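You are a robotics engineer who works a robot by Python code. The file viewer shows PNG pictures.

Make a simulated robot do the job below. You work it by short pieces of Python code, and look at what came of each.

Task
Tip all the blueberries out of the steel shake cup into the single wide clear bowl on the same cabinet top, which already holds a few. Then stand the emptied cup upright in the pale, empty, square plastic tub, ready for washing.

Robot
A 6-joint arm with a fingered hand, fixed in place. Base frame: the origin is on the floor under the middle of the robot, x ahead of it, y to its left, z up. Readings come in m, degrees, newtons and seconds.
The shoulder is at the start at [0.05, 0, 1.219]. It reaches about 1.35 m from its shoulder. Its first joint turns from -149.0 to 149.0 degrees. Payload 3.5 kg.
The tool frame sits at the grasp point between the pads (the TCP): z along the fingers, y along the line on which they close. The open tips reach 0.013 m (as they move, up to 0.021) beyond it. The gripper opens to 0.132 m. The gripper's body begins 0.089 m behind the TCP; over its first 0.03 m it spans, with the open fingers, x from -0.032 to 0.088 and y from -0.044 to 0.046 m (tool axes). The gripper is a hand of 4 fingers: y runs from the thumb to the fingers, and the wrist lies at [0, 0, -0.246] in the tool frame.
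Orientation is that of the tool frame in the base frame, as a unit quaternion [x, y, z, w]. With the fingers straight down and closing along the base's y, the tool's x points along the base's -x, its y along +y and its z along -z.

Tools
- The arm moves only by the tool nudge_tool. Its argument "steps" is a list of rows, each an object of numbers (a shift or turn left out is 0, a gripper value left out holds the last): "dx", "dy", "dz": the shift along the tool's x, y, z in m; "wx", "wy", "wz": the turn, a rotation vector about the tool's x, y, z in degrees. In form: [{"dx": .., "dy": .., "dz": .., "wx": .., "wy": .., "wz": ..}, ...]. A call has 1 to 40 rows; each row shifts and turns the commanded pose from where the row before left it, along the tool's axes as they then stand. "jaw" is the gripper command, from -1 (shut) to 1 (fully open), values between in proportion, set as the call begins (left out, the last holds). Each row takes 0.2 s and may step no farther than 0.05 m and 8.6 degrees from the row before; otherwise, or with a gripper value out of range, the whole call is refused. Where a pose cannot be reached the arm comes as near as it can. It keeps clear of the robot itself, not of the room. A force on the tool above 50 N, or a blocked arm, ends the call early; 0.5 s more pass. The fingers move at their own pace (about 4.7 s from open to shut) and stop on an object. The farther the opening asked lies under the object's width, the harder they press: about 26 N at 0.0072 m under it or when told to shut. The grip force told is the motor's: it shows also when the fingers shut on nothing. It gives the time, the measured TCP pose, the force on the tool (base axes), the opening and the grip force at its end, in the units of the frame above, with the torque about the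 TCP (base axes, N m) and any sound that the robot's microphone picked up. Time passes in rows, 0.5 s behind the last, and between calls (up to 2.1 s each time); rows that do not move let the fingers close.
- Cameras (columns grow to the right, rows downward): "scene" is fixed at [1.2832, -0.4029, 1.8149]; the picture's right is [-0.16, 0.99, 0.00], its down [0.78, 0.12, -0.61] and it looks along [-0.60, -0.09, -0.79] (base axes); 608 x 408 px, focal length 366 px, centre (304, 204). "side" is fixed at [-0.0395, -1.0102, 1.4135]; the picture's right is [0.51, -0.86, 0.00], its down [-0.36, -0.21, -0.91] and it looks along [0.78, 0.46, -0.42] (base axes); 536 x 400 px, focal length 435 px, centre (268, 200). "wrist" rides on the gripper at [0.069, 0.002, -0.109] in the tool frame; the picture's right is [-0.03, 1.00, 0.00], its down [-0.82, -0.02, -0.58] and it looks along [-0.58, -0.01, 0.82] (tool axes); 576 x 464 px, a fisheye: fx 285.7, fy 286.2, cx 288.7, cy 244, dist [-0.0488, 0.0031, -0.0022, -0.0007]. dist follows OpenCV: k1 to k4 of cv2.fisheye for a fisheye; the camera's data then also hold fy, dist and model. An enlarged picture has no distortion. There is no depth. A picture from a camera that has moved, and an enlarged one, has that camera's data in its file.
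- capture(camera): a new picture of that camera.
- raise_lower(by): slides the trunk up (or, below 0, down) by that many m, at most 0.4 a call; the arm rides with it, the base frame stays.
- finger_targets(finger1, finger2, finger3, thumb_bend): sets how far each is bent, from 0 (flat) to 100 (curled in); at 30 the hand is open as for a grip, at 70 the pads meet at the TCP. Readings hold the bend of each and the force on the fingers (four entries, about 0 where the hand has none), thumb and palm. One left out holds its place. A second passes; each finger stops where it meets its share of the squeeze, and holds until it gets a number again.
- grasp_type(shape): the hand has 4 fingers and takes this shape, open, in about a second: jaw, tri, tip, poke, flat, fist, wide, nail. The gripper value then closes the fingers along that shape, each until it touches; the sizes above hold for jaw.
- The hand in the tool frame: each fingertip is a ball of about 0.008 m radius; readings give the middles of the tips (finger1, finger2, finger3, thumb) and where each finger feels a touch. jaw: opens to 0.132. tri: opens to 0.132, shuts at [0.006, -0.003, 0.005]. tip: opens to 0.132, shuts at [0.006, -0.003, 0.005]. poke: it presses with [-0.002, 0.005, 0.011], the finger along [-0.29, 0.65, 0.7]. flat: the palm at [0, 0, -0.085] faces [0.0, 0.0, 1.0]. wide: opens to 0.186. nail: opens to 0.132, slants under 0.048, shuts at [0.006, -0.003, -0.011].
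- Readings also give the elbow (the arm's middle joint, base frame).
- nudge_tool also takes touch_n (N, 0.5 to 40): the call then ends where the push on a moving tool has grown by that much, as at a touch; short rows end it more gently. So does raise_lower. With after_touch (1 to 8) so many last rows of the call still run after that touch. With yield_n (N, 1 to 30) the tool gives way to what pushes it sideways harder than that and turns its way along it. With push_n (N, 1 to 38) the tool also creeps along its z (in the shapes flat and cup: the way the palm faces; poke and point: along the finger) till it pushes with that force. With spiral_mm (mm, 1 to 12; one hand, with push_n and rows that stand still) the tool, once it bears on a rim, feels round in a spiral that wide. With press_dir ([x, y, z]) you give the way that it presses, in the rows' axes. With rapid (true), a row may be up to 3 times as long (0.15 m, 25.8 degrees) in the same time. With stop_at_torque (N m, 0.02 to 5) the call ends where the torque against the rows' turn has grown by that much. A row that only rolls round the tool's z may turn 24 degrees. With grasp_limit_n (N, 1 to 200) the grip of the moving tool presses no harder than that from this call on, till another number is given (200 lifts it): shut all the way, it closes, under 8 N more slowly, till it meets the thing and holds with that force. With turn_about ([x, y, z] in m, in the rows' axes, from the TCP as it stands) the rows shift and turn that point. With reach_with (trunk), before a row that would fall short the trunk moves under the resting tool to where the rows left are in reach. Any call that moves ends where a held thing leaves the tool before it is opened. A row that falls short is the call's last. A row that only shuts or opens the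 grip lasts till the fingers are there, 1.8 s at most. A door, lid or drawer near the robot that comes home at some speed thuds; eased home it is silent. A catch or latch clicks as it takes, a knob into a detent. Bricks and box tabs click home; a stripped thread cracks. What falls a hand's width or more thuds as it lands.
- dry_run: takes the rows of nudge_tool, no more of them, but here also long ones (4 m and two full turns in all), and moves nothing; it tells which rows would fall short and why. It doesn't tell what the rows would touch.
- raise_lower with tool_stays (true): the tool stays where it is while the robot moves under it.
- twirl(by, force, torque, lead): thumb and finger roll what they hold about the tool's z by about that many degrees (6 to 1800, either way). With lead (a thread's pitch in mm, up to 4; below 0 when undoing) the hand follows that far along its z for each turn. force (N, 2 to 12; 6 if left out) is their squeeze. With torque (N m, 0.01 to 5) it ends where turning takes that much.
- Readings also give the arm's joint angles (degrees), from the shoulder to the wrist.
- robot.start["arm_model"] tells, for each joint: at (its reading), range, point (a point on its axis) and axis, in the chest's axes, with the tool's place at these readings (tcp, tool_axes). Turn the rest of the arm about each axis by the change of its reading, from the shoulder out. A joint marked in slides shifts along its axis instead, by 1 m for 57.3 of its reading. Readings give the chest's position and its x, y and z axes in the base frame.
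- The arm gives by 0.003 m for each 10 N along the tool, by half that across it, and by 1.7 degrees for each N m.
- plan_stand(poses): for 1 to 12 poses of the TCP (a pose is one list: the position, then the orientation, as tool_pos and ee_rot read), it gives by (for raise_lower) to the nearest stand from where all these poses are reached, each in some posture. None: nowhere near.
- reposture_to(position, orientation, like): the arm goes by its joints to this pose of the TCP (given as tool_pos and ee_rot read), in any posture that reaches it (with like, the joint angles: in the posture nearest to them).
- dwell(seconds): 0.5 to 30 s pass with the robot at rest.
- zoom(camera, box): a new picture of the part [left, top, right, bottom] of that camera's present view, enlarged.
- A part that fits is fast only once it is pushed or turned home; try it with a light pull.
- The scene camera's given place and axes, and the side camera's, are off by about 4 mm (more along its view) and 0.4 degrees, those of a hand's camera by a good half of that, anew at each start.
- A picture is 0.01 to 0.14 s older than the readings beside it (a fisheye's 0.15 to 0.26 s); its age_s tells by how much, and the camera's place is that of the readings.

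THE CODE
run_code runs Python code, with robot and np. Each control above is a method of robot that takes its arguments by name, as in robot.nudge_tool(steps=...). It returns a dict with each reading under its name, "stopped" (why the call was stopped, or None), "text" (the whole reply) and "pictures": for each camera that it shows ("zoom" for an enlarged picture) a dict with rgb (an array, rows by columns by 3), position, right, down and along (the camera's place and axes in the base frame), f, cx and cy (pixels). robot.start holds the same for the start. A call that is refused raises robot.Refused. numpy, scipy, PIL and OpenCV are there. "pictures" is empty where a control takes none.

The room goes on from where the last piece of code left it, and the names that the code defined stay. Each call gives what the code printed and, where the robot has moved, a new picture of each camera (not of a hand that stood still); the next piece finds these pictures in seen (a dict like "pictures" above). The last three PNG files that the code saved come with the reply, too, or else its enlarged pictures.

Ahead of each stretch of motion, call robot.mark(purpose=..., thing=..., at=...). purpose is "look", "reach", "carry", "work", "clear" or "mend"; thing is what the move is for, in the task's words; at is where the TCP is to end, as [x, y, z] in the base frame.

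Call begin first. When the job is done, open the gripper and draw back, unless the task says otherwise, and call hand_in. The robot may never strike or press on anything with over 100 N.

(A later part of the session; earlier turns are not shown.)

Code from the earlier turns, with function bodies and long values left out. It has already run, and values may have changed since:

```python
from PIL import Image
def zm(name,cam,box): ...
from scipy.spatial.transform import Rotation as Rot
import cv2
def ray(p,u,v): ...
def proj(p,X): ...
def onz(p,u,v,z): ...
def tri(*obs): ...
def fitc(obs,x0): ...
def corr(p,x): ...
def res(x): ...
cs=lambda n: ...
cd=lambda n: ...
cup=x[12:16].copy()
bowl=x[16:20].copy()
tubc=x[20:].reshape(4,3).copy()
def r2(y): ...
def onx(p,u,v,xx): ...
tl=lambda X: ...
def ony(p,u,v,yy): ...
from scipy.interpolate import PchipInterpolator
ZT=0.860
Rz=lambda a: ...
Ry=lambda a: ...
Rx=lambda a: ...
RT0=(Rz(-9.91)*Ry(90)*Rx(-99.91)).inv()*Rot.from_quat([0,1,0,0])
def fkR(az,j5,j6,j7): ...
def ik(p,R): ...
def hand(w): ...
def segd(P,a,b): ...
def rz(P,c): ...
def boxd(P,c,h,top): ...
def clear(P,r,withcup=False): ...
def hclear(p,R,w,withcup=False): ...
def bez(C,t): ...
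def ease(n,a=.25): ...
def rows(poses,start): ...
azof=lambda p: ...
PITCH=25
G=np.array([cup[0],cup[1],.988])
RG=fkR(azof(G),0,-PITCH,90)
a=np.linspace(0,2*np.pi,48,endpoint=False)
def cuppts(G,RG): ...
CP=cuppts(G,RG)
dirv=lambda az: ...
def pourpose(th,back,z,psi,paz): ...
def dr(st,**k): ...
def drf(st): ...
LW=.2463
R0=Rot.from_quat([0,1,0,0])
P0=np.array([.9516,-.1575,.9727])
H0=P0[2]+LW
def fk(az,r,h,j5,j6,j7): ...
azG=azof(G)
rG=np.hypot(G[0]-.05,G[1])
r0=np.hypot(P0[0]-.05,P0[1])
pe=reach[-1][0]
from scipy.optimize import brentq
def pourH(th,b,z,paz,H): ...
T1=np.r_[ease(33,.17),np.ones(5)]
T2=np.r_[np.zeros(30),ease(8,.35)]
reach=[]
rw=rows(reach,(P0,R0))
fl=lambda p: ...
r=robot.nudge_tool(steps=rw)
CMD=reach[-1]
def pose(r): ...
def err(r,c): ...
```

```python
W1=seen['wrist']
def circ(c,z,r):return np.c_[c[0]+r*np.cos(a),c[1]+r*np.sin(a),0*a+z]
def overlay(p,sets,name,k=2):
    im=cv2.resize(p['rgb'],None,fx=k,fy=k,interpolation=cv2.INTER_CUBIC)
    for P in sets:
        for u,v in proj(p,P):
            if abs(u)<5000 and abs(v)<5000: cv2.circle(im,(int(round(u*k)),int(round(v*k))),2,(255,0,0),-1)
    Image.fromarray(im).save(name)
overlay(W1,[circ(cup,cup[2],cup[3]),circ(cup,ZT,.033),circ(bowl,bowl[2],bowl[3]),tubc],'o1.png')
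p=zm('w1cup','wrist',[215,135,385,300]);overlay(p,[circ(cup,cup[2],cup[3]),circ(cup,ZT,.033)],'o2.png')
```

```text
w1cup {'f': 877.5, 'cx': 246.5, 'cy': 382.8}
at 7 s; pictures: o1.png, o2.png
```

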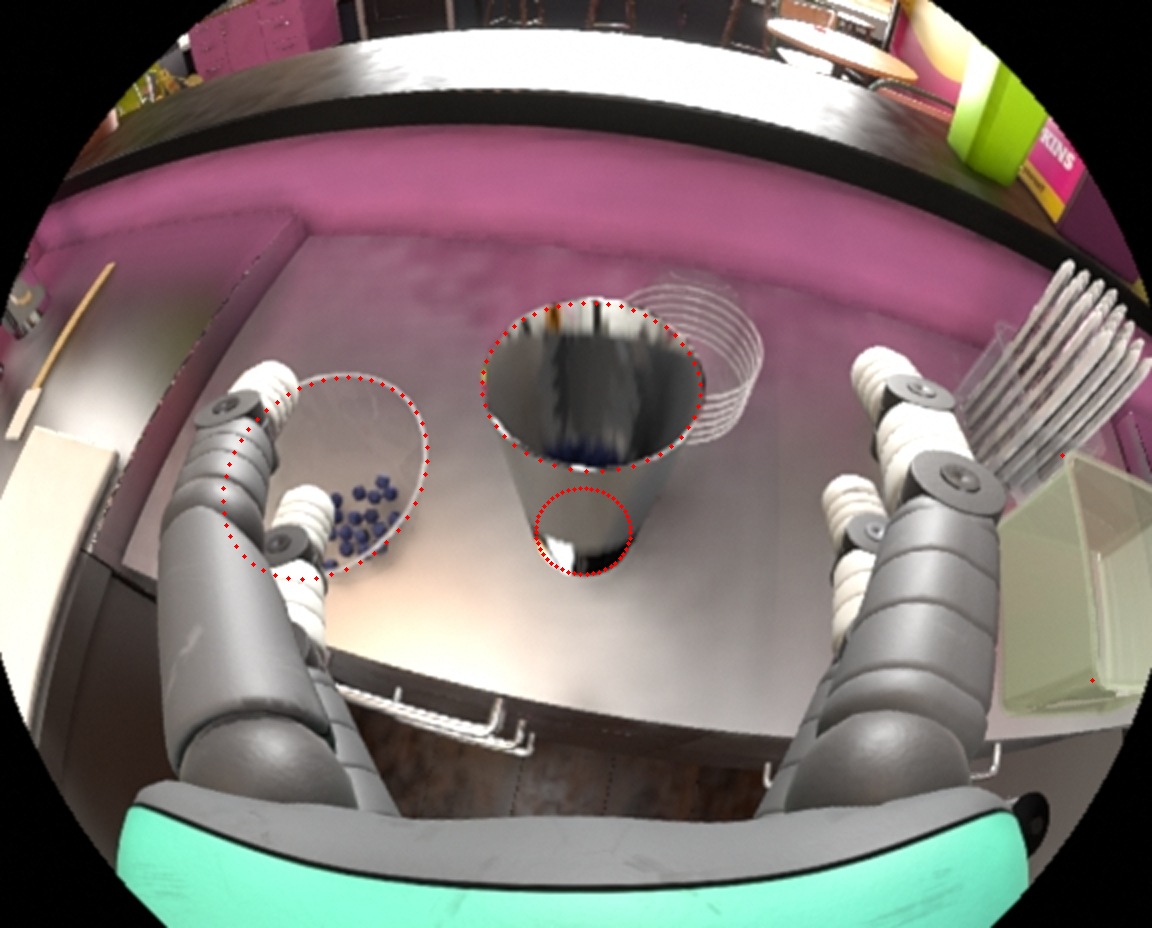

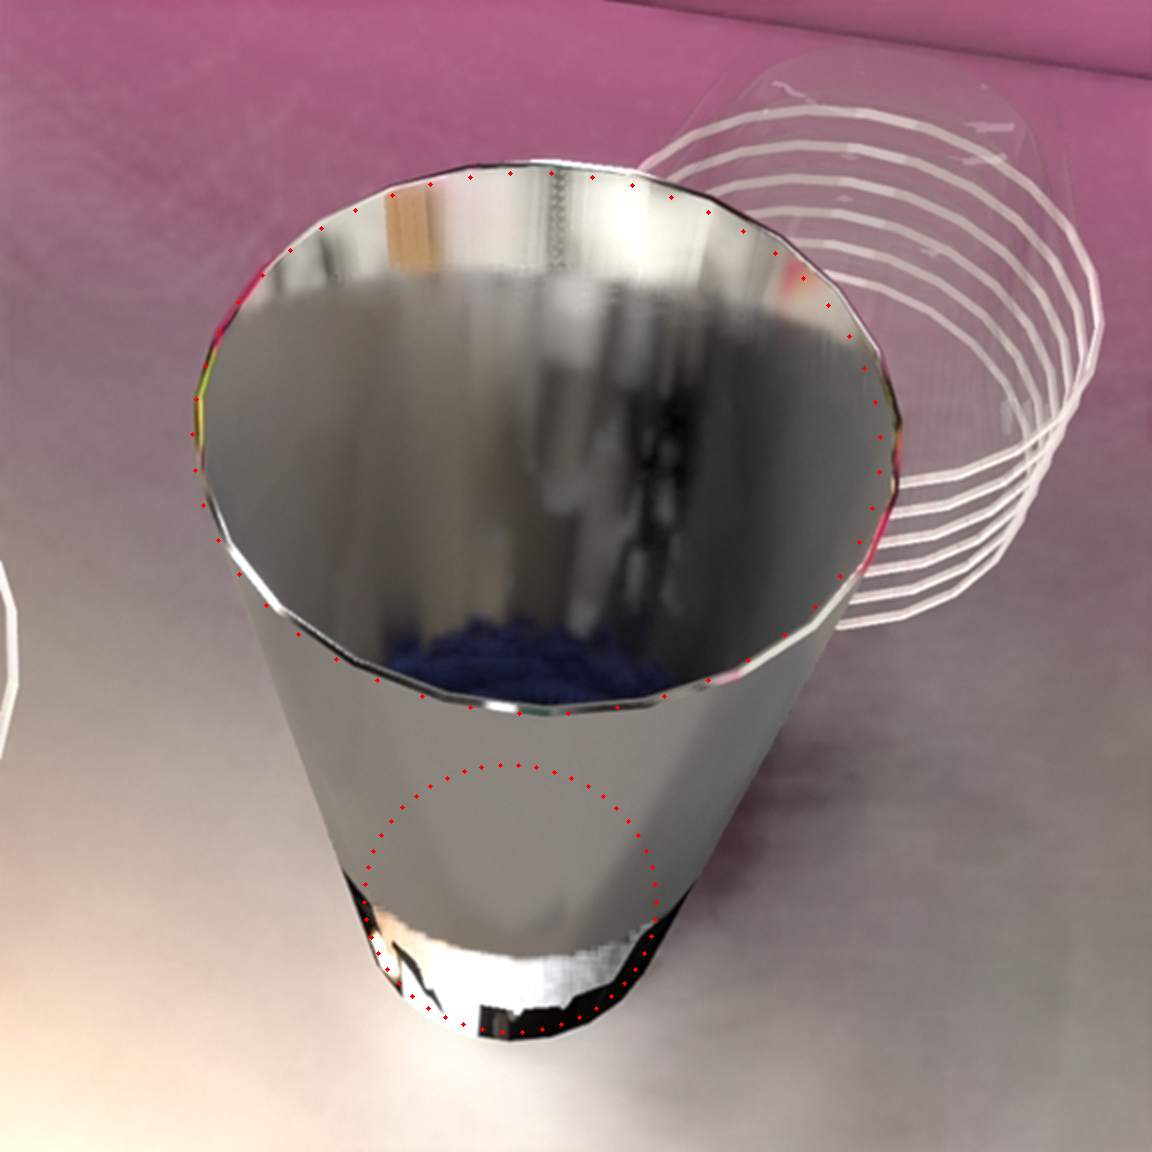

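```python
cup[:2]=[.8345,-.5475];cup[3]=.05;G=np.array([cup[0],cup[1],.988]);azG=azof(G);rG=np.hypot(G[0]-.05,G[1]);RG=fkR(azG,0,-PITCH,90)
def jq(r):
    j=r['joint angles'];return np.array([-j[0],.4800+(j[2]+j[3])/57.296,HW,j[4],j[5],j[6]])
robot.mark(purpose='reach',thing='steel shake cup',at=fl(G))
r=robot.raise_lower(by=-.127);print(r['text'])
HW=H0-.127
q0=jq(r);q1=np.array([azG,rG-LW*np.cos(np.radians(PITCH)),HW,0,-PITCH,90]);print(q0,q1);err(r,fk(*q0))
path=[fk(*(q0+(q1-q0)*t)) for t in ease(9,.35)]
print([hclear(p,R,.132,True)['cup'] for p,R in path])
rw=rows(path,fk(*q0));d=dr(rw);print(d)
if d.startswith('every') and r['stopped'] is None and abs(r['chest position'][2]-HW)<.004:
    r=robot.nudge_tool(steps=rw);print(r['text']);err(r,path[-1])
```

```text
time_s: 8.7
tool_pos: [0.7574, -0.4868, 0.9852]
ee_rot: [0.815, -0.235, 0.502, 0.169]
force: [0.1, 0.6, 0.0]
wrist_torque: [-0.02, -0.01, 0.01]
gripper_width: 0.1319
gripper_force: 0.1
shape: jaw
bend: [30.0, 30.0, 30.0, 30.0]
finger forces: [0.0, 0.0, 0.0, 0.0, 0.0, 0.1]
fingertips: [[0.0177, 0.0742, 0.005], [-0.0188, 0.0738, 0.0055], [-0.0176, -0.0742, 0.0051], [0.0178, -0.0731, 0.0051]]
joint angles: [34.5, 0.0, 3.3, 5.7, -0.2, -26.0, 87.7]
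elbow: [0.4914, -0.3066, 1.0924]
trunk travel left (down, up): [-0.757, 0.213]
chest position: [-0.0009, -0.0, 1.0917]
chest axes: [[1.0, 0.0, 0.0], [0.0, 1.0, 0.0], [0.0, 0.0, 1.0]]
[-34.5          0.63707903   1.092       -0.2        -26.
  87.7       ] [-34.91106282   0.73343542   1.092        0.         -25.
  90.        ]
err [ 0.0001 -0.0003  0.0012] [ 0.02  0.03 -0.09]
[0.05, 0.044, 0.036, 0.027, 0.021, 0.017, 0.014, 0.011, 0.011]
every row is in reach
time_s: 11.0
tool_pos: [0.8338, -0.5481, 0.988]
ee_rot: [0.806, -0.251, 0.512, 0.16]
force: [0.0, 0.1, -0.2]
wrist_torque: [-0.01, -0.02, -0.03]
gripper_width: 0.1319
gripper_force: 0.1
shape: jaw
bend: [30.0, 30.0, 30.0, 30.0]
finger forces: [0.1, 0.1, 0.0, 0.1, 0.1, 0.0]
fingertips: [[0.0177, 0.0742, 0.005], [-0.0188, 0.0738, 0.0055], [-0.0176, -0.0742, 0.0051], [0.0178, -0.0731, 0.0051]]
joint angles: [35.0, 0.0, 6.1, 8.4, 0.6, -25.1, 89.3]
elbow: [0.5691, -0.3635, 1.0912]
joints allow a turn about the tool's z of: [80.0, -260.0]
trunk travel left (down, up): [-0.757, 0.213]
chest position: [-0.0009, -0.0, 1.0916]
chest axes: [[1.0, 0.0, 0.0], [0.0, 1.0, 0.0], [0.0, 0.0, 1.0]]
err [-0.0007 -0.0006  0.0001] [0.03 0.14 0.28]
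at 11 s; pictures: scene, wrist, side
```

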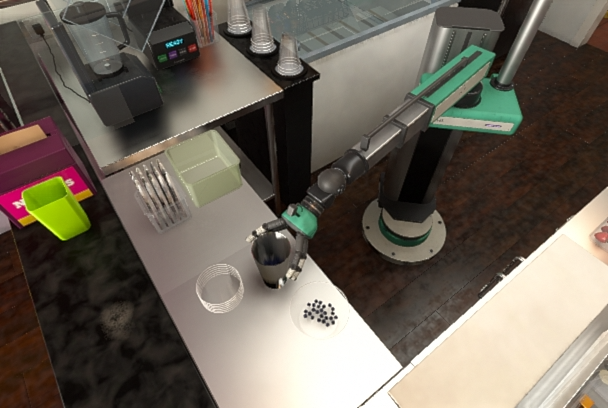

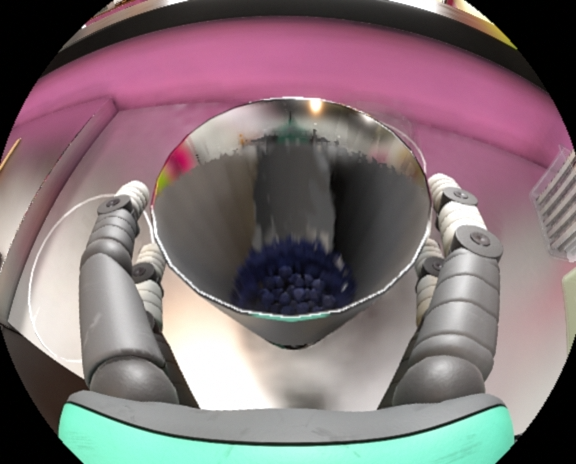

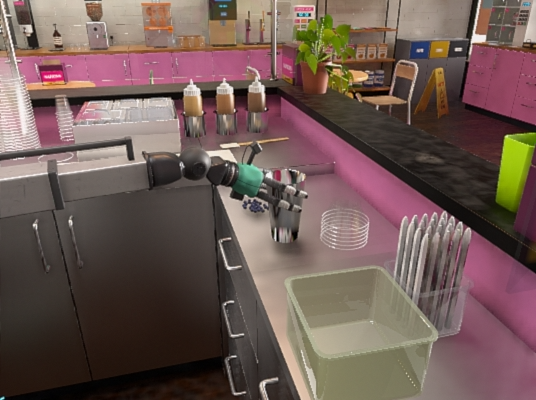

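```python
W2=seen['wrist'];PG=pose(r)
zm('w2b','wrist',[235,225,355,335])
r=robot.nudge_tool(steps=[{},{},{}],jaw=-1,grasp_limit_n=20);print(r['text'])
```

```text
w2b {'f': 1293.5, 'cx': 256.6, 'cy': 113.2}
time_s: 14.1
tool_pos: [0.834, -0.5482, 0.9879]
ee_rot: [0.806, -0.252, 0.512, 0.161]
force: [0.6, 0.7, 0.4]
mean force: [-0.01, 0.17, -0.1]
wrist_torque: [0.01, 0.05, 0.0]
gripper_width: 0.0826
gripper_force: 20.2
shape: jaw
bend: [43.0, 45.0, 47.0, 46.0]
finger forces: [17.3, 18.0, 16.5, 0.1, 18.9, 0.0]
fingertips: [[0.0178, 0.0527, 0.0058], [-0.0182, 0.0499, 0.0058], [-0.0181, -0.0464, 0.0052], [0.0187, -0.049, 0.0043]]
touch: [[0.0174, 0.0484, 0.0036], [-0.018, 0.0452, 0.0045], [-0.0179, -0.041, 0.0046], [0.0189, -0.0436, 0.0035]]
joint angles: [35.0, 0.0, 6.1, 8.4, 0.6, -25.2, 89.3]
elbow: [0.567, -0.3624, 1.0916]
joints allow a turn about the tool's z of: [80.0, -260.0]
trunk travel left (down, up): [-0.757, 0.213]
chest position: [-0.0009, -0.0, 1.0917]
chest axes: [[1.0, 0.0, 0.0], [0.0, 1.0, 0.0], [0.0, 0.0, 1.0]]
at 14 s; pictures: scene, wrist, side, 058_zoom.png
```

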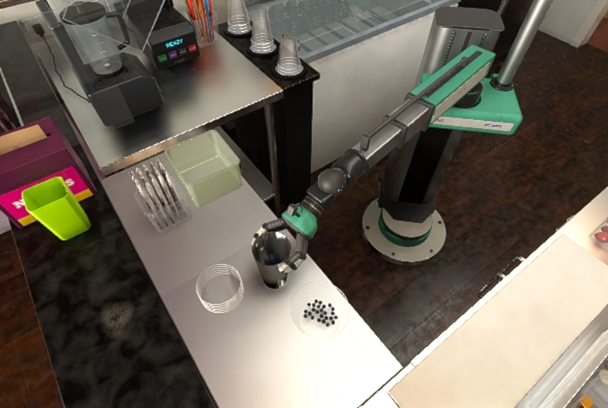

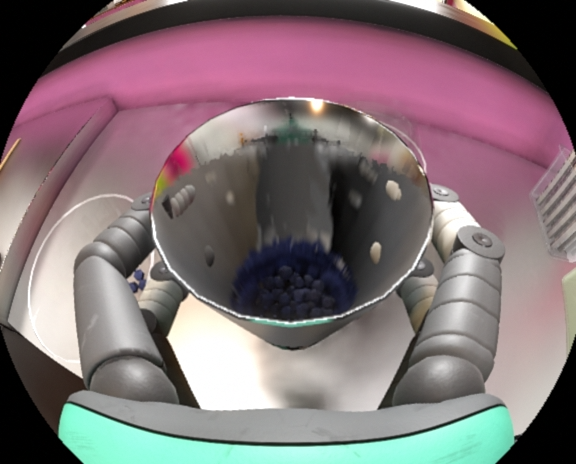

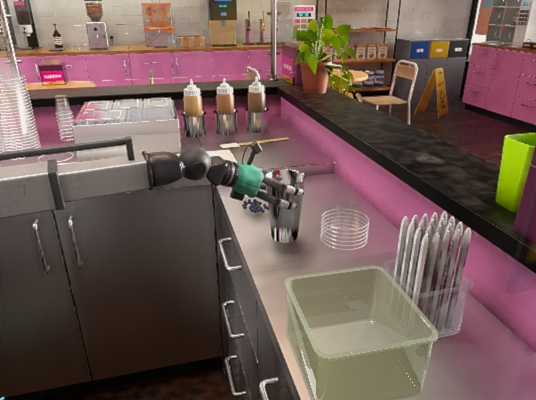

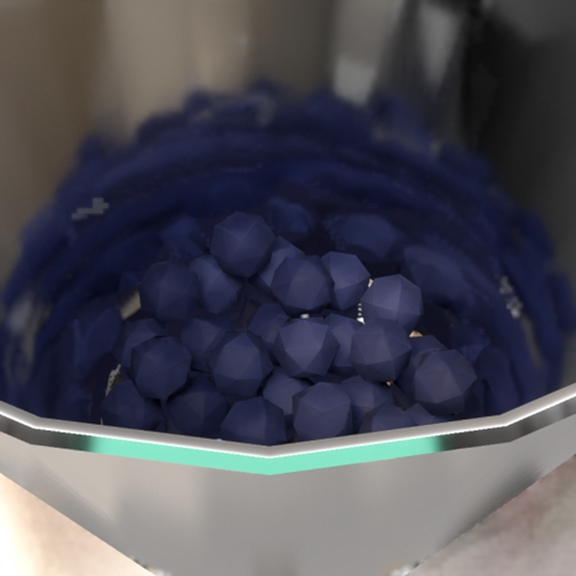

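```python
robot.mark(purpose='carry',thing='steel shake cup with blueberries',at=[.871,-.479,1.004])
r=robot.raise_lower(by=.025);print(r['text']);HW+=.025
W3=robot.capture(camera='wrist')['pictures']['wrist']
CP=cuppts(*PG);p,R=pose(r)
overlay(W3,[p+R.apply(CP[-48:]),p+R.apply(CP[:48])],'o1.png')
overlay(W2,[PG[0]+PG[1].apply(CP[-48:]),PG[0]+PG[1].apply(CP[:48])],'o0.png')
overlay(cd(zm('d3','side',[225,140,330,250])),[p+R.apply(CP[-48:]),p+R.apply(CP[:48])],'o2.png')
```

```text
time_s: 15.1
tool_pos: [0.8342, -0.5483, 1.0133]
ee_rot: [0.805, -0.252, 0.513, 0.16]
force: [0.0, 0.7, -1.9]
wrist_torque: [-0.01, -0.03, 0.03]
gripper_width: 0.0825
gripper_force: 19.8
shape: jaw
bend: [43.0, 45.0, 47.0, 46.0]
finger forces: [17.2, 18.2, 16.7, 0.0, 19.0, 0.0]
fingertips: [[0.0178, 0.0527, 0.0058], [-0.0182, 0.0499, 0.0058], [-0.0181, -0.0464, 0.0052], [0.0187, -0.049, 0.0043]]
touch: [[0.0183, 0.0493, 0.003], [-0.0182, 0.0453, 0.0045], [-0.0183, -0.0402, 0.0047], [0.0191, -0.0436, 0.0042]]
joint angles: [35.0, 0.0, 6.1, 8.4, 0.6, -25.0, 89.3]
elbow: [0.5702, -0.3634, 1.1161]
trunk travel left (down, up): [-0.782, 0.188]
chest position: [0.0002, 0.0008, 1.1156]
chest axes: [[1.0, 0.0, -0.0002], [0.0, 1.0, 0.0001], [0.0002, -0.0001, 1.0]]
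d3 {'f': 1580.4, 'cx': 233.5, 'cy': 218.2}
at 15 s; pictures: scene, wrist, side, o1.png, o0.png, o2.png
```

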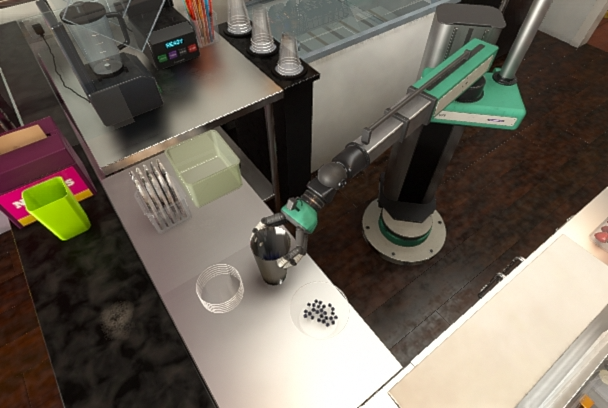

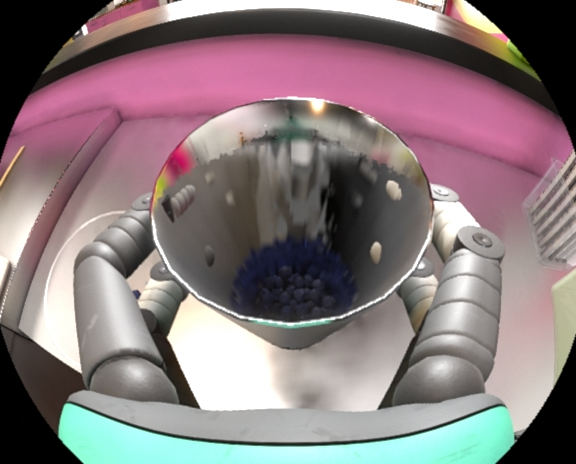

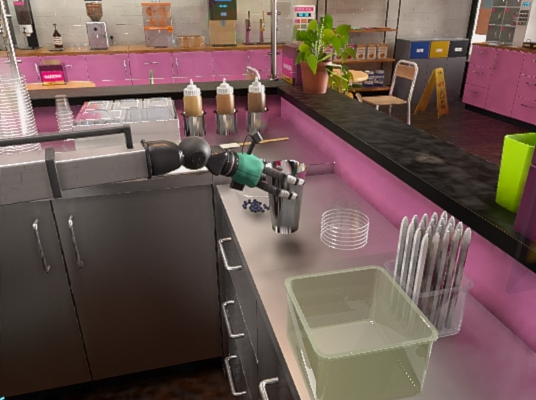

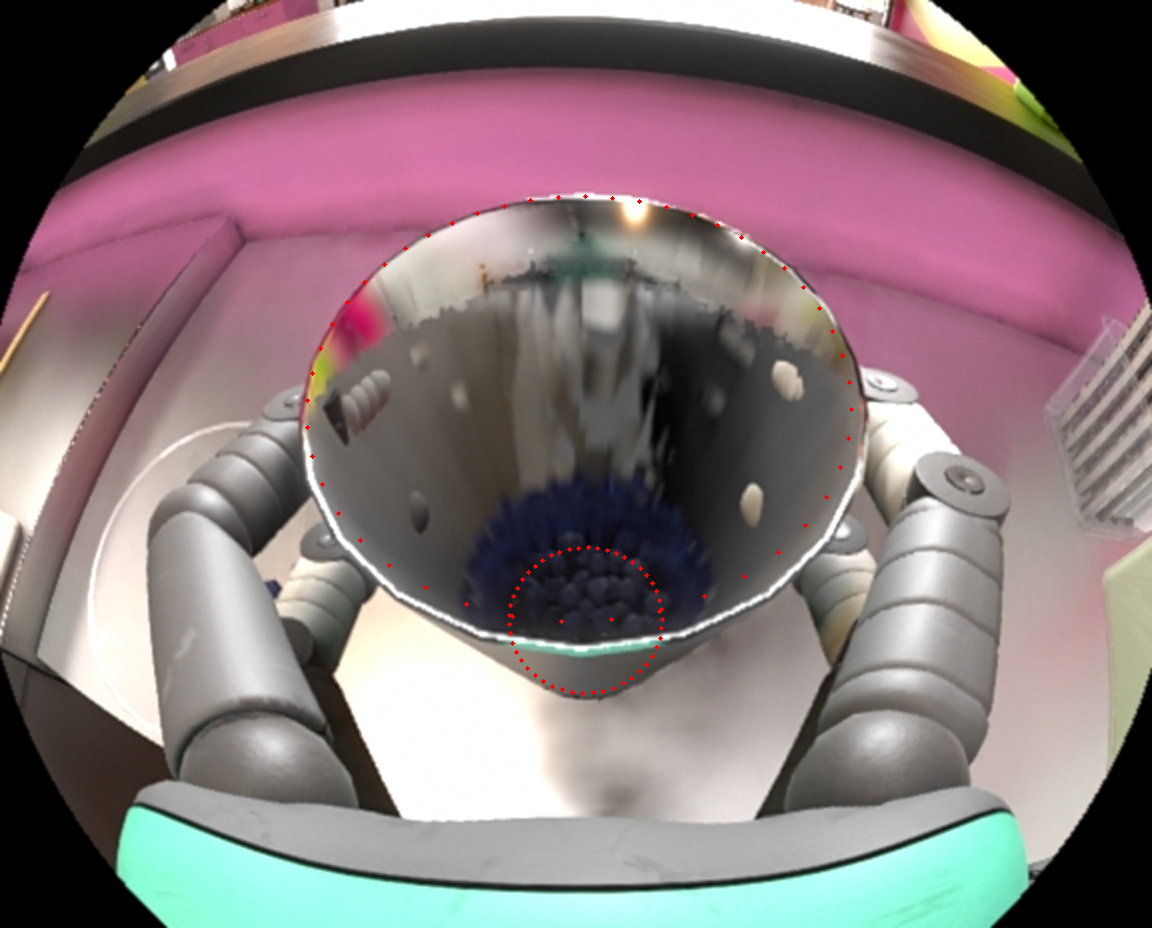

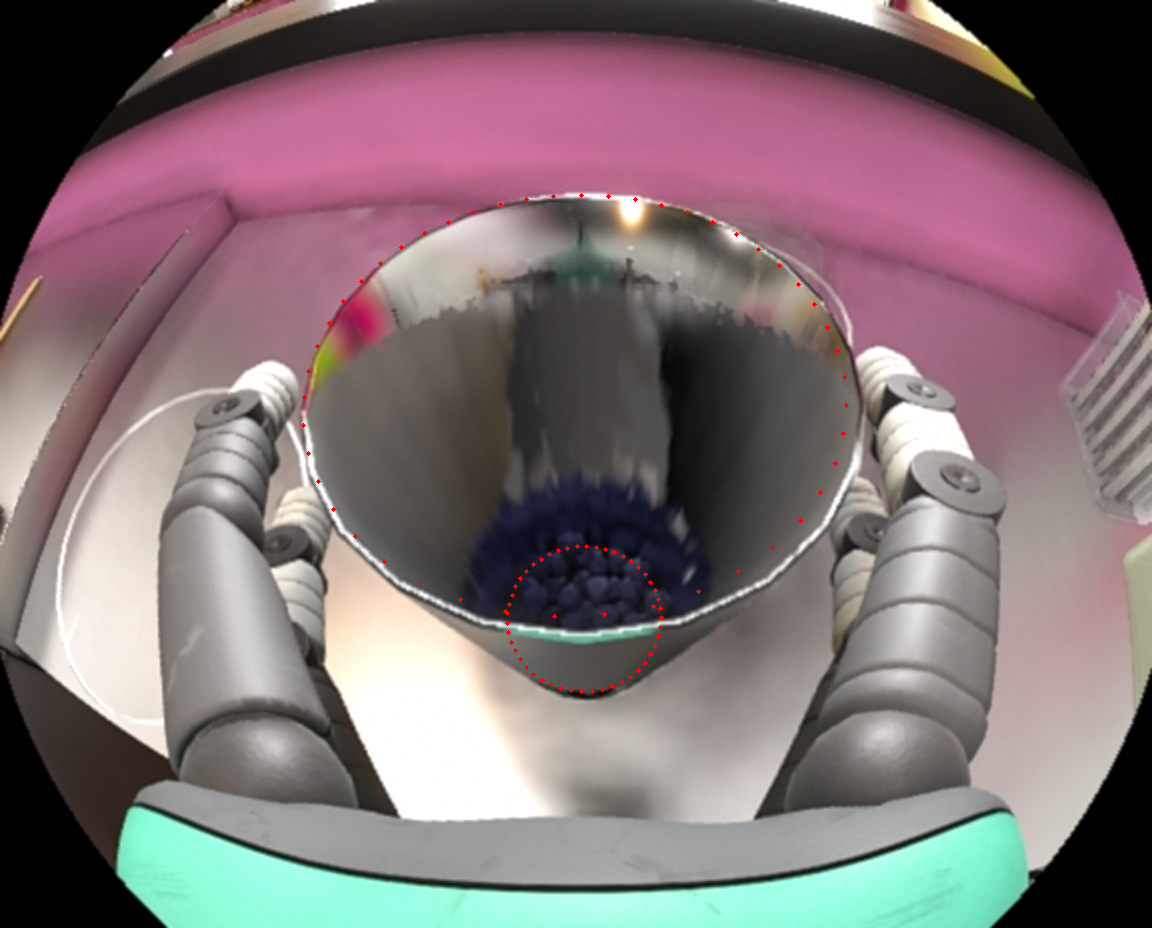

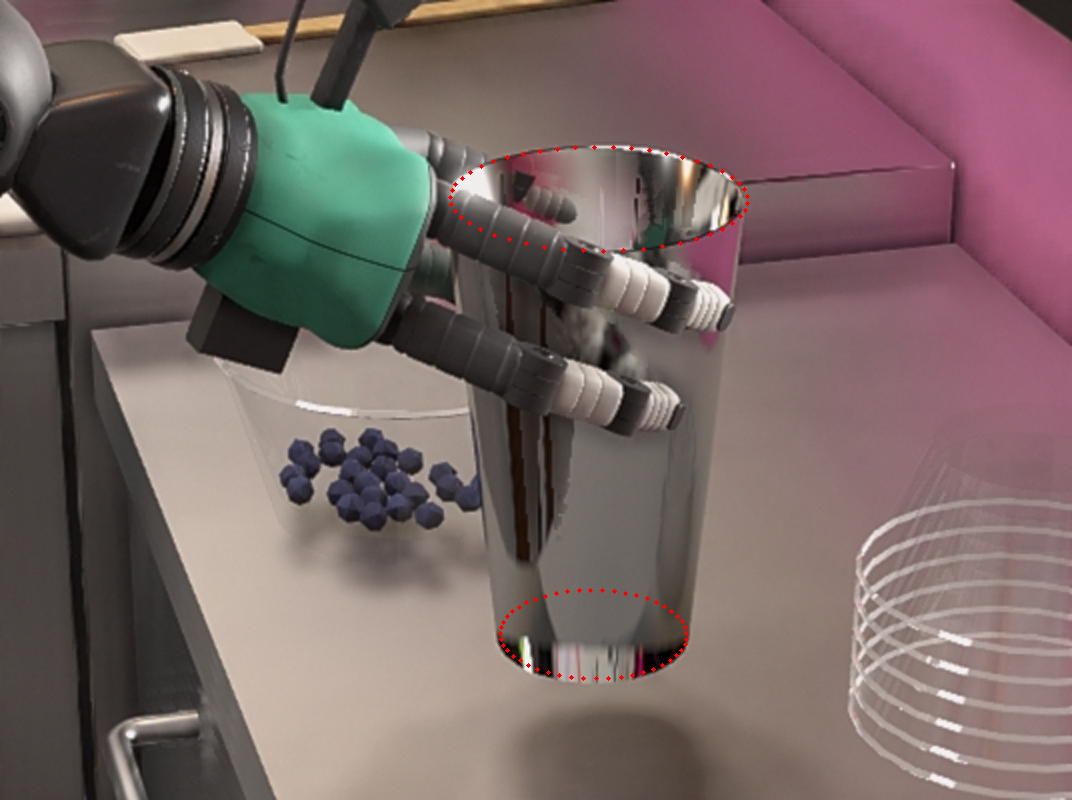

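```python
def q_of(p,R):
    W=p+R.apply([0,0,-LW]);az=np.degrees(np.arctan2(W[1],W[0]-.05))
    a_,b_,c_=(Rz(-az)*R*RT0.inv()).as_euler('XYX',degrees=True)
    return np.array([az,np.hypot(W[0]-.05,W[1]),W[2],a_,-b_,c_])
qc=q1.copy();qc[2]=HW
keys=[(0,qc)]
for th,b,z,paz in((50,.040,.994,47),(65,.032,.974,48),(80,.029,.958,50),(90,.029,.949,52),(105,.028,.940,56),(120,.024,.936,62)):
    p,R,psi=pourH(th,b,z,paz,HW);keys.append((th,q_of(p,R)))
PQ=PchipInterpolator([k[0] for k in keys],np.array([k[1] for k in keys]))
UC=RG.inv().apply([0,0,1])
def info(p,R):
    rim=p+R.apply(CP[-48:]);L=rim[rim[:,2].argmin()]
    h=hclear(p,R,.086);c=clear(p+R.apply(CP),0)
    return round(np.degrees(np.arccos(np.clip(R.apply(UC)[2],-1,1))),1),(L-[bowl[0],bowl[1],0]).round(3),p.round(3),{k:v for k,v in h.items() if v<.06},{k:v for k,v in c.items() if v<.06}
for th in range(0,121,8):print(th,PQ(th).round(2),*info(*fk(*PQ(th))))
v=np.r_[1.5,3.5,5.5,6.5,6.5,6.5,6.5,6.5,6,5.5,4.5,3.8,3,2.4,1.9,1.5,np.full(24,1.2)];TH=np.cumsum(v);print(TH)
path=[fk(*PQ(t)) for t in TH];rw=rows(path,fk(*qc));print(max(np.linalg.norm([r_['wx'],r_['wy'],r_['wz']]) for r_ in rw));print(dr(rw))
```

```text
0 [-34.91   0.73   1.12   0.   -25.    90.  ] 0.0 [-0.147 -0.125  1.049] [ 0.834 -0.548  1.013] {} {'bowl': 0.057, 'top': 0.025, 'lids': 0.049}
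8 [-32.54   0.73   1.12 -11.56 -27.24  89.97] 11.8 [-0.055 -0.081  1.032] [ 0.841 -0.532  1.007] {'bowl': 0.047} {'bowl': 0.051, 'top': 0.014, 'lids': 0.058}
16 [-30.39   0.74   1.12 -21.73 -29.54  89.86] 22.3 [-0.048 -0.065  1.019] [ 0.847 -0.519  1.004] {'bowl': 0.035} {'bowl': 0.045, 'top': 0.013}
24 [-28.46   0.74   1.12 -30.39 -31.88  89.65] 31.4 [-0.042 -0.054  1.01 ] [ 0.852 -0.509  1.005] {'bowl': 0.028} {'bowl': 0.04, 'top': 0.018}
32 [-26.74   0.74   1.12 -37.42 -34.26  89.35] 39.0 [-0.038 -0.044  1.004] [ 0.856 -0.501  1.007] {'bowl': 0.025} {'bowl': 0.037, 'top': 0.026}
40 [-25.23   0.75   1.12 -42.7  -36.67  88.93] 44.9 [-0.034 -0.036  0.999] [ 0.861 -0.493  1.009] {'bowl': 0.022} {'bowl': 0.035, 'top': 0.034}
48 [-23.93   0.75   1.12 -46.13 -39.12  88.38] 49.2 [-0.03  -0.029  0.995] [ 0.865 -0.484  1.009] {'bowl': 0.02} {'bowl': 0.031, 'top': 0.04}
56 [-22.88   0.76   1.12 -47.81 -41.59  84.6 ] 54.7 [-0.023 -0.027  0.987] [ 0.87  -0.478  1.007] {'bowl': 0.016} {'bowl': 0.027, 'top': 0.045}
64 [-22.02   0.77   1.12 -48.93 -44.16  75.73] 64.0 [-0.023 -0.023  0.975] [ 0.876 -0.474  1.004] {'bowl': 0.014} {'bowl': 0.024, 'top': 0.057}
72 [-21.1    0.78   1.12 -50.39 -46.87  68.55] 72.0 [-0.018 -0.024  0.966] [ 0.882 -0.469  1.002] {'bowl': 0.014} {'bowl': 0.022}
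80 [-20.18   0.79   1.12 -51.88 -49.76  61.3 ] 80.0 [-0.019 -0.021  0.958] [ 0.887 -0.465  1.001] {'bowl': 0.015} {'bowl': 0.02}
88 [-19.28   0.8    1.12 -53.23 -52.93  53.67] 88.0 [-0.017 -0.024  0.951] [ 0.893 -0.462  0.999] {'bowl': 0.016} {'bowl': 0.02}
96 [-18.25   0.81   1.12 -54.78 -56.67  46.01] 96.0 [-0.019 -0.021  0.945] [ 0.899 -0.457  0.998] {'bowl': 0.014} {'bowl': 0.02}
104 [-17.09   0.83   1.12 -56.49 -61.27  38.12] 104.0 [-0.017 -0.022  0.94 ] [ 0.906 -0.451  0.998] {'bowl': 0.015} {'bowl': 0.022}
112 [-15.76   0.86   1.12 -58.27 -68.02  29.36] 112.2 [-0.016 -0.022  0.937] [ 0.913 -0.445  0.997] {'bowl': 0.018} {'bowl': 0.025}
120 [-14.26   0.9    1.12 -60.14 -77.12  19.84] 120.0 [-0.012 -0.021  0.936] [ 0.92  -0.436  0.997] {'bowl': 0.026} {'bowl': 0.032}
[  1.5   5.   10.5  17.   23.5  30.   36.5  43.   49.   54.5  59.   62.8
  65.8  68.2  70.1  71.6  72.8  74.   75.2  76.4  77.6  78.8  80.   81.2
  82.4  83.6  84.8  86.   87.2  88.4  89.6  90.8  92.   93.2  94.4  95.6
  96.8  98.   99.2 100.4]
8.368070417735273
every row is in reach
at 15 s; pictures: scene, wrist, side
```

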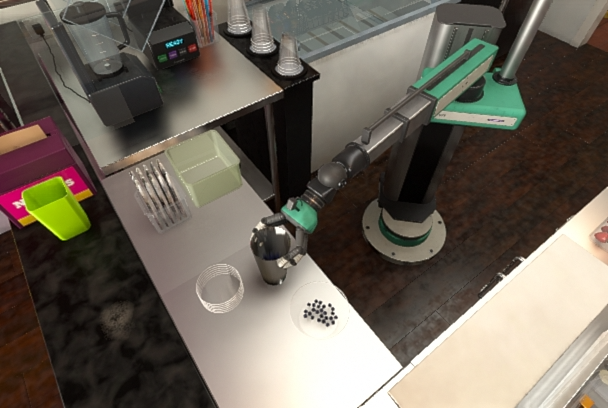

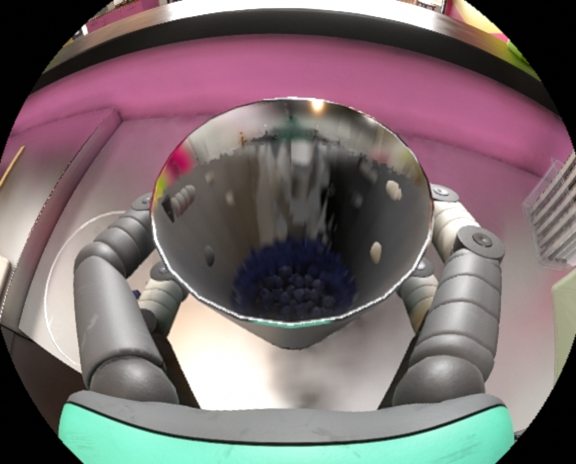

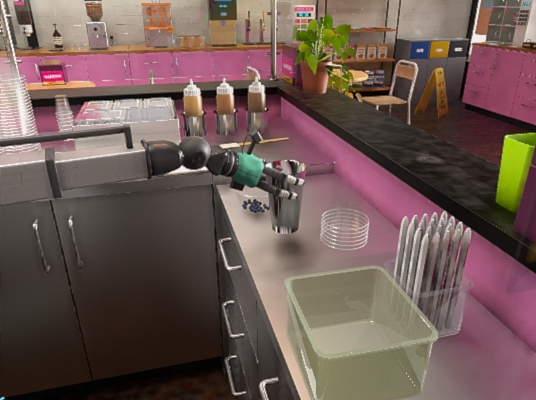

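```python
keys=[(0,qc)]
for th,b,z,paz in((25,.082,1.025,50),(50,.044,.995,48),(65,.033,.974,48.5),(80,.029,.958,50),(90,.029,.949,52),(105,.028,.940,56),(120,.024,.936,62)):
    p,R,psi=pourH(th,b,z,paz,HW);keys.append((th,q_of(p,R)))
PQ=PchipInterpolator([k[0] for k in keys],np.array([k[1] for k in keys]))
TH=70*ease(18,.3);ok=True
for th in TH:
    i=info(*fk(*PQ(th)));print(round(th),PQ(th).round(2),*i);ok&=min([1]+list(i[3].values())+list(i[4].values()))>.011
path=[fk(*PQ(t)) for t in TH];rw=rows(path,fk(*qc));d=dr(rw);print(d,ok)
if ok and d.startswith('every'):
    robot.mark(purpose='carry',thing='steel shake cup to the wide clear bowl',at=fl(path[-1][0]))
    r=robot.nudge_tool(steps=rw);print(r['text']);err(r,path[-1])
    p,R=pose(r);sets=[p+R.apply(CP[-48:]),p+R.apply(CP[:48]),circ(bowl,bowl[2],bowl[3])]
    overlay(cd(zm('d4','side',[205,135,330,235])),sets,'o1.png');overlay(cs(zm('s4','scene',[240,220,370,350])),sets,'o2.png')
```

```text
1 [-34.79   0.73   1.12  -0.84 -25.06  90.36] 0.5 [-0.08  -0.091  1.049] [ 0.835 -0.547  1.013] {} {'bowl': 0.057, 'top': 0.024, 'lids': 0.049}
2 [-34.43   0.73   1.12  -3.33 -25.24  91.38] 2.1 [-0.068 -0.096  1.047] [ 0.835 -0.545  1.012] {} {'bowl': 0.057, 'top': 0.023, 'lids': 0.05}
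5 [-33.83   0.73   1.12  -7.37 -25.59  92.9 ] 4.8 [-0.066 -0.092  1.044] [ 0.835 -0.543  1.011] {} {'bowl': 0.057, 'top': 0.021, 'lids': 0.052}
8 [-32.99   0.73   1.12 -12.76 -26.16  94.67] 8.6 [-0.064 -0.087  1.04 ] [ 0.836 -0.539  1.011] {'bowl': 0.057} {'bowl': 0.058, 'top': 0.019, 'lids': 0.054}
13 [-31.94   0.73   1.12 -19.13 -27.02  96.36] 13.5 [-0.061 -0.08   1.035] [ 0.838 -0.534  1.011] {'bowl': 0.052} {'bowl': 0.058, 'top': 0.019, 'lids': 0.056}
18 [-30.7    0.73   1.12 -25.77 -28.2   97.61] 19.1 [-0.058 -0.072  1.03 ] [ 0.84  -0.528  1.012] {'bowl': 0.047} {'bowl': 0.056, 'top': 0.02, 'lids': 0.058}
24 [-29.49   0.73   1.12 -31.11 -29.51  98.09] 24.1 [-0.055 -0.063  1.026] [ 0.842 -0.52   1.013] {'bowl': 0.043} {'bowl': 0.053, 'top': 0.022}
29 [-28.29   0.73   1.12 -35.31 -31.03  97.57] 29.0 [-0.051 -0.054  1.021] [ 0.846 -0.512  1.013] {'bowl': 0.038} {'bowl': 0.049, 'top': 0.025}
35 [-27.08   0.74   1.12 -39.03 -32.93  95.67] 34.6 [-0.042 -0.049  1.014] [ 0.851 -0.504  1.013] {'bowl': 0.032} {'bowl': 0.044, 'top': 0.028}
41 [-25.9    0.74   1.12 -42.18 -35.04  92.82] 40.6 [-0.037 -0.042  1.007] [ 0.856 -0.497  1.012] {'bowl': 0.027} {'bowl': 0.04, 'top': 0.033}
46 [-24.83   0.75   1.12 -44.63 -37.18  89.48] 46.4 [-0.034 -0.035  1.   ] [ 0.862 -0.491  1.011] {'bowl': 0.023} {'bowl': 0.036, 'top': 0.038}
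52 [-23.9    0.75   1.12 -46.28 -39.2   86.02] 51.4 [-0.031 -0.029  0.993] [ 0.866 -0.485  1.009] {'bowl': 0.02} {'bowl': 0.032, 'top': 0.043}
57 [-23.12   0.76   1.12 -47.32 -41.15  81.39] 56.9 [-0.024 -0.029  0.985] [ 0.871 -0.48   1.007] {'bowl': 0.017} {'bowl': 0.028, 'top': 0.049}
62 [-22.52   0.76   1.12 -48.05 -42.79  77.03] 61.7 [-0.023 -0.025  0.978] [ 0.874 -0.477  1.005] {'bowl': 0.015} {'bowl': 0.025, 'top': 0.054}
65 [-22.06   0.77   1.12 -48.7  -44.1   73.79] 65.4 [-0.023 -0.023  0.973] [ 0.877 -0.474  1.004] {'bowl': 0.014} {'bowl': 0.024}
68 [-21.72   0.77   1.12 -49.24 -45.07  71.62] 67.9 [-0.023 -0.022  0.97 ] [ 0.879 -0.472  1.003] {'bowl': 0.013} {'bowl': 0.023}
69 [-21.52   0.77   1.12 -49.58 -45.65  70.32] 69.5 [-0.018 -0.025  0.969] [ 0.88  -0.471  1.003] {'bowl': 0.013} {'bowl': 0.022}
70 [-21.45   0.77   1.12 -49.7  -45.85  69.89] 70.0 [-0.018 -0.025  0.968] [ 0.88  -0.471  1.003] {'bowl': 0.013} {'bowl': 0.022}
every row is in reach True
time_s: 18.9
tool_pos: [0.8805, -0.4715, 1.0026]
ee_rot: [0.843, 0.149, 0.181, 0.484]
force: [0.8, 0.3, -1.3]
wrist_torque: [0.12, -0.04, 0.02]
gripper_width: 0.0825
gripper_force: 19.3
shape: jaw
bend: [43.0, 45.0, 47.0, 46.0]
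finger forces: [16.4, 17.7, 17.4, 0.0, 18.9, 0.0]
fingertips: [[0.0178, 0.0527, 0.0058], [-0.0182, 0.0499, 0.0058], [-0.0181, -0.0464, 0.0052], [0.0187, -0.049, 0.0043]]
touch: [[0.0178, 0.049, 0.0036], [-0.0191, 0.0447, 0.0055], [-0.0173, -0.0413, 0.0051], [0.0189, -0.0441, 0.0043]]
joint angles: [21.5, 0.0, 7.3, 9.5, -49.3, -45.9, 69.7]
elbow: [0.6784, -0.25, 1.1187]
joints allow a turn about the tool's z of: [100.0, -240.0]
trunk travel left (down, up): [-0.782, 0.188]
chest position: [0.0001, 0.0004, 1.1182]
chest axes: [[1.0, 0.0, -0.0003], [0.0, 1.0, 0.0001], [0.0003, -0.0001, 1.0]]
err [ 0.0001 -0.0004 -0.0001] [0.11 0.05 0.12]
d4 {'f': 1738.4, 'cx': 270.0, 'cy': 260.0}
s4 {'f': 1150.2, 'cx': 300.9, 'cy': -50.2}
at 19 s; pictures: scene, wrist, side, o1.png, o2.png
```

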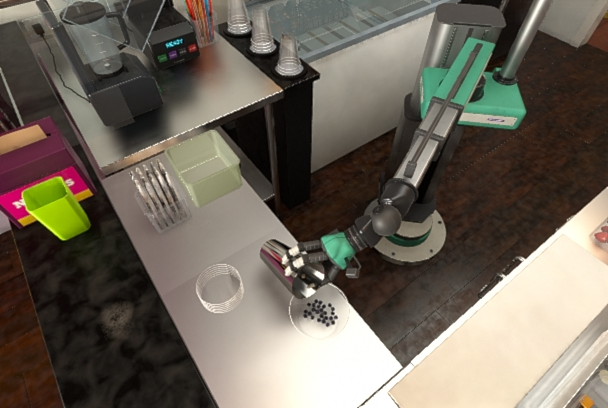

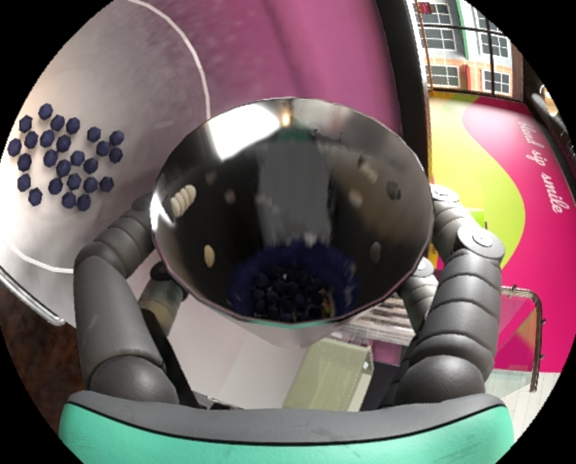

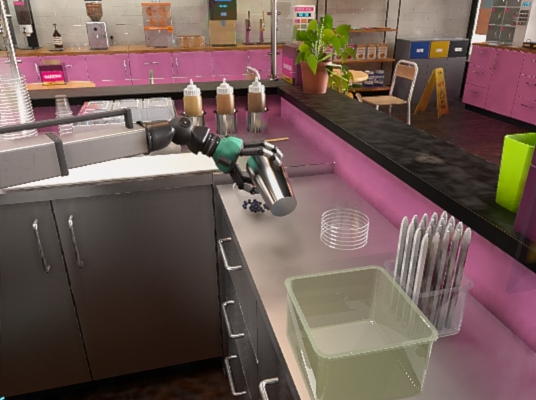

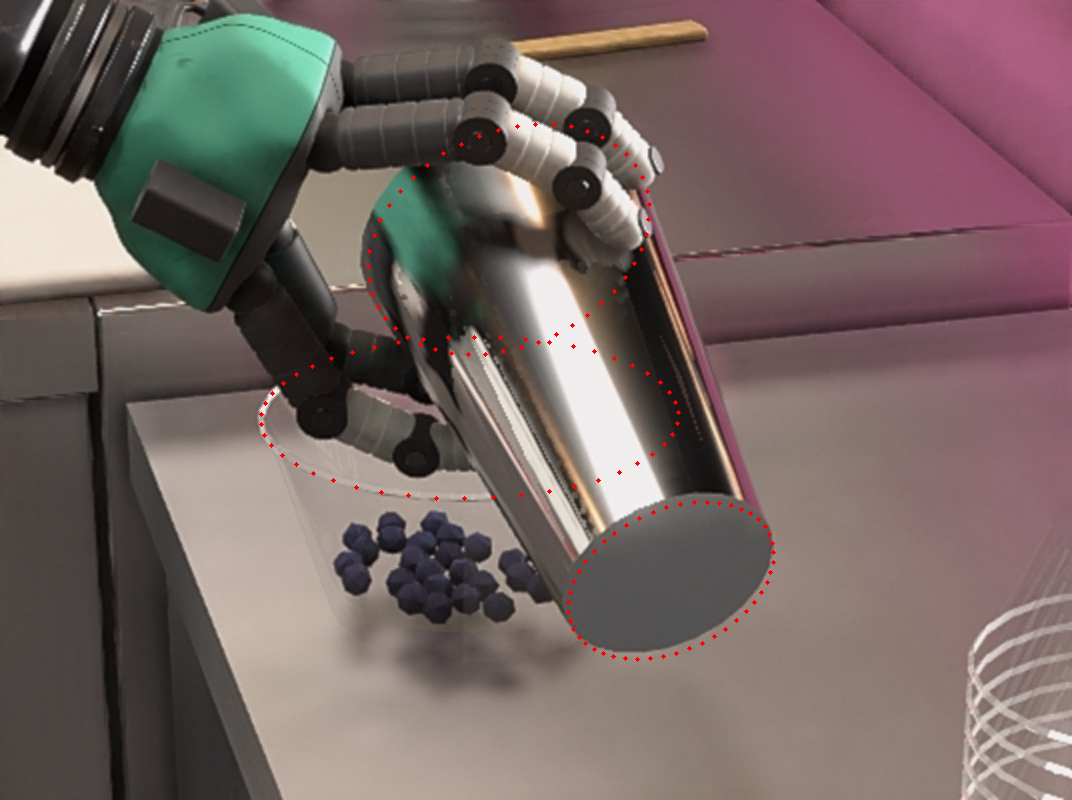

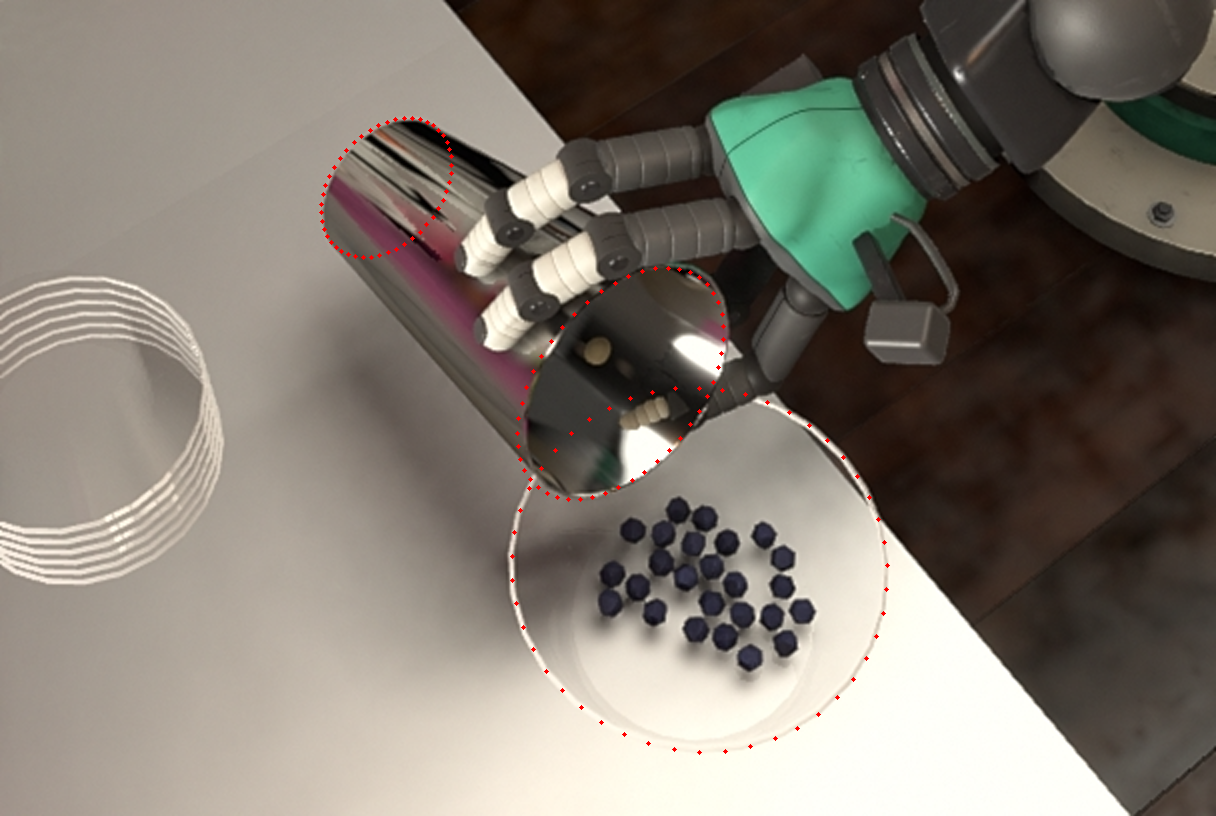

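```python
v=np.r_[.8,1.6,2,2,1.8,1.5,1.2,1,np.full(30,.78),.5,.25];TH=70+np.cumsum(v);print(TH[-1])
path=[fk(*PQ(t)) for t in TH];rw=rows(path,fk(*PQ(70)));d=dr(rw);print(d)
if d.startswith('every'):
    robot.mark(purpose='work',thing='pour the blueberries into the wide clear bowl',at=fl(path[-1][0]))
    r=robot.nudge_tool(steps=rw);print(r['text']);err(r,path[-1]);thc=TH[-1]
    zm('s5','scene',[260,240,380,360]);zm('w5','wrist',[140,130,380,350]);zm('d5','side',[205,135,330,235])
```

```text
106.05000000000003
every row is in reach
time_s: 27.7
tool_pos: [0.9067, -0.4497, 0.9981]
ee_rot: [0.772, 0.38, -0.099, 0.499]
force: [0.3, 0.4, -1.0]
wrist_torque: [0.08, -0.02, 0.03]
gripper_width: 0.0824
gripper_force: 19.6
shape: jaw
bend: [43.0, 45.0, 47.0, 46.0]
finger forces: [17.1, 17.8, 17.3, 0.0, 19.3, 0.0]
fingertips: [[0.0178, 0.0527, 0.0058], [-0.0182, 0.0499, 0.0058], [-0.0181, -0.0464, 0.0052], [0.0191, -0.0497, 0.0046]]
touch: [[0.0178, 0.0492, 0.0015], [-0.0183, 0.0445, 0.005], [-0.0186, -0.0407, 0.0047], [0.0195, -0.0438, 0.0042]]
joint angles: [16.8, 0.0, 9.1, 11.3, -57.1, -62.6, 36.0]
elbow: [0.7567, -0.211, 1.1139]
joints allow a turn about the tool's z of: [130.0, -200.0]
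trunk travel left (down, up): [-0.782, 0.188]
chest position: [0.0003, -0.0002, 1.1165]
chest axes: [[1.0, 0.0, -0.0002], [0.0, 1.0, 0.0001], [0.0002, -0.0001, 1.0]]
err [-0.0007  0.0002  0.0005] [-0.18 -0.06  0.15]
s5 {'f': 1246.1, 'cx': 249.6, 'cy': -122.4}
w5 {'f': 584.9, 'cx': 367.6, 'cy': 299.1}
d5 {'f': 1738.4, 'cx': 270.0, 'cy': 260.0}
at 28 s; pictures: scene, wrist, side, 074_zoom.png, 075_zoom.png, 076_zoom.png
```

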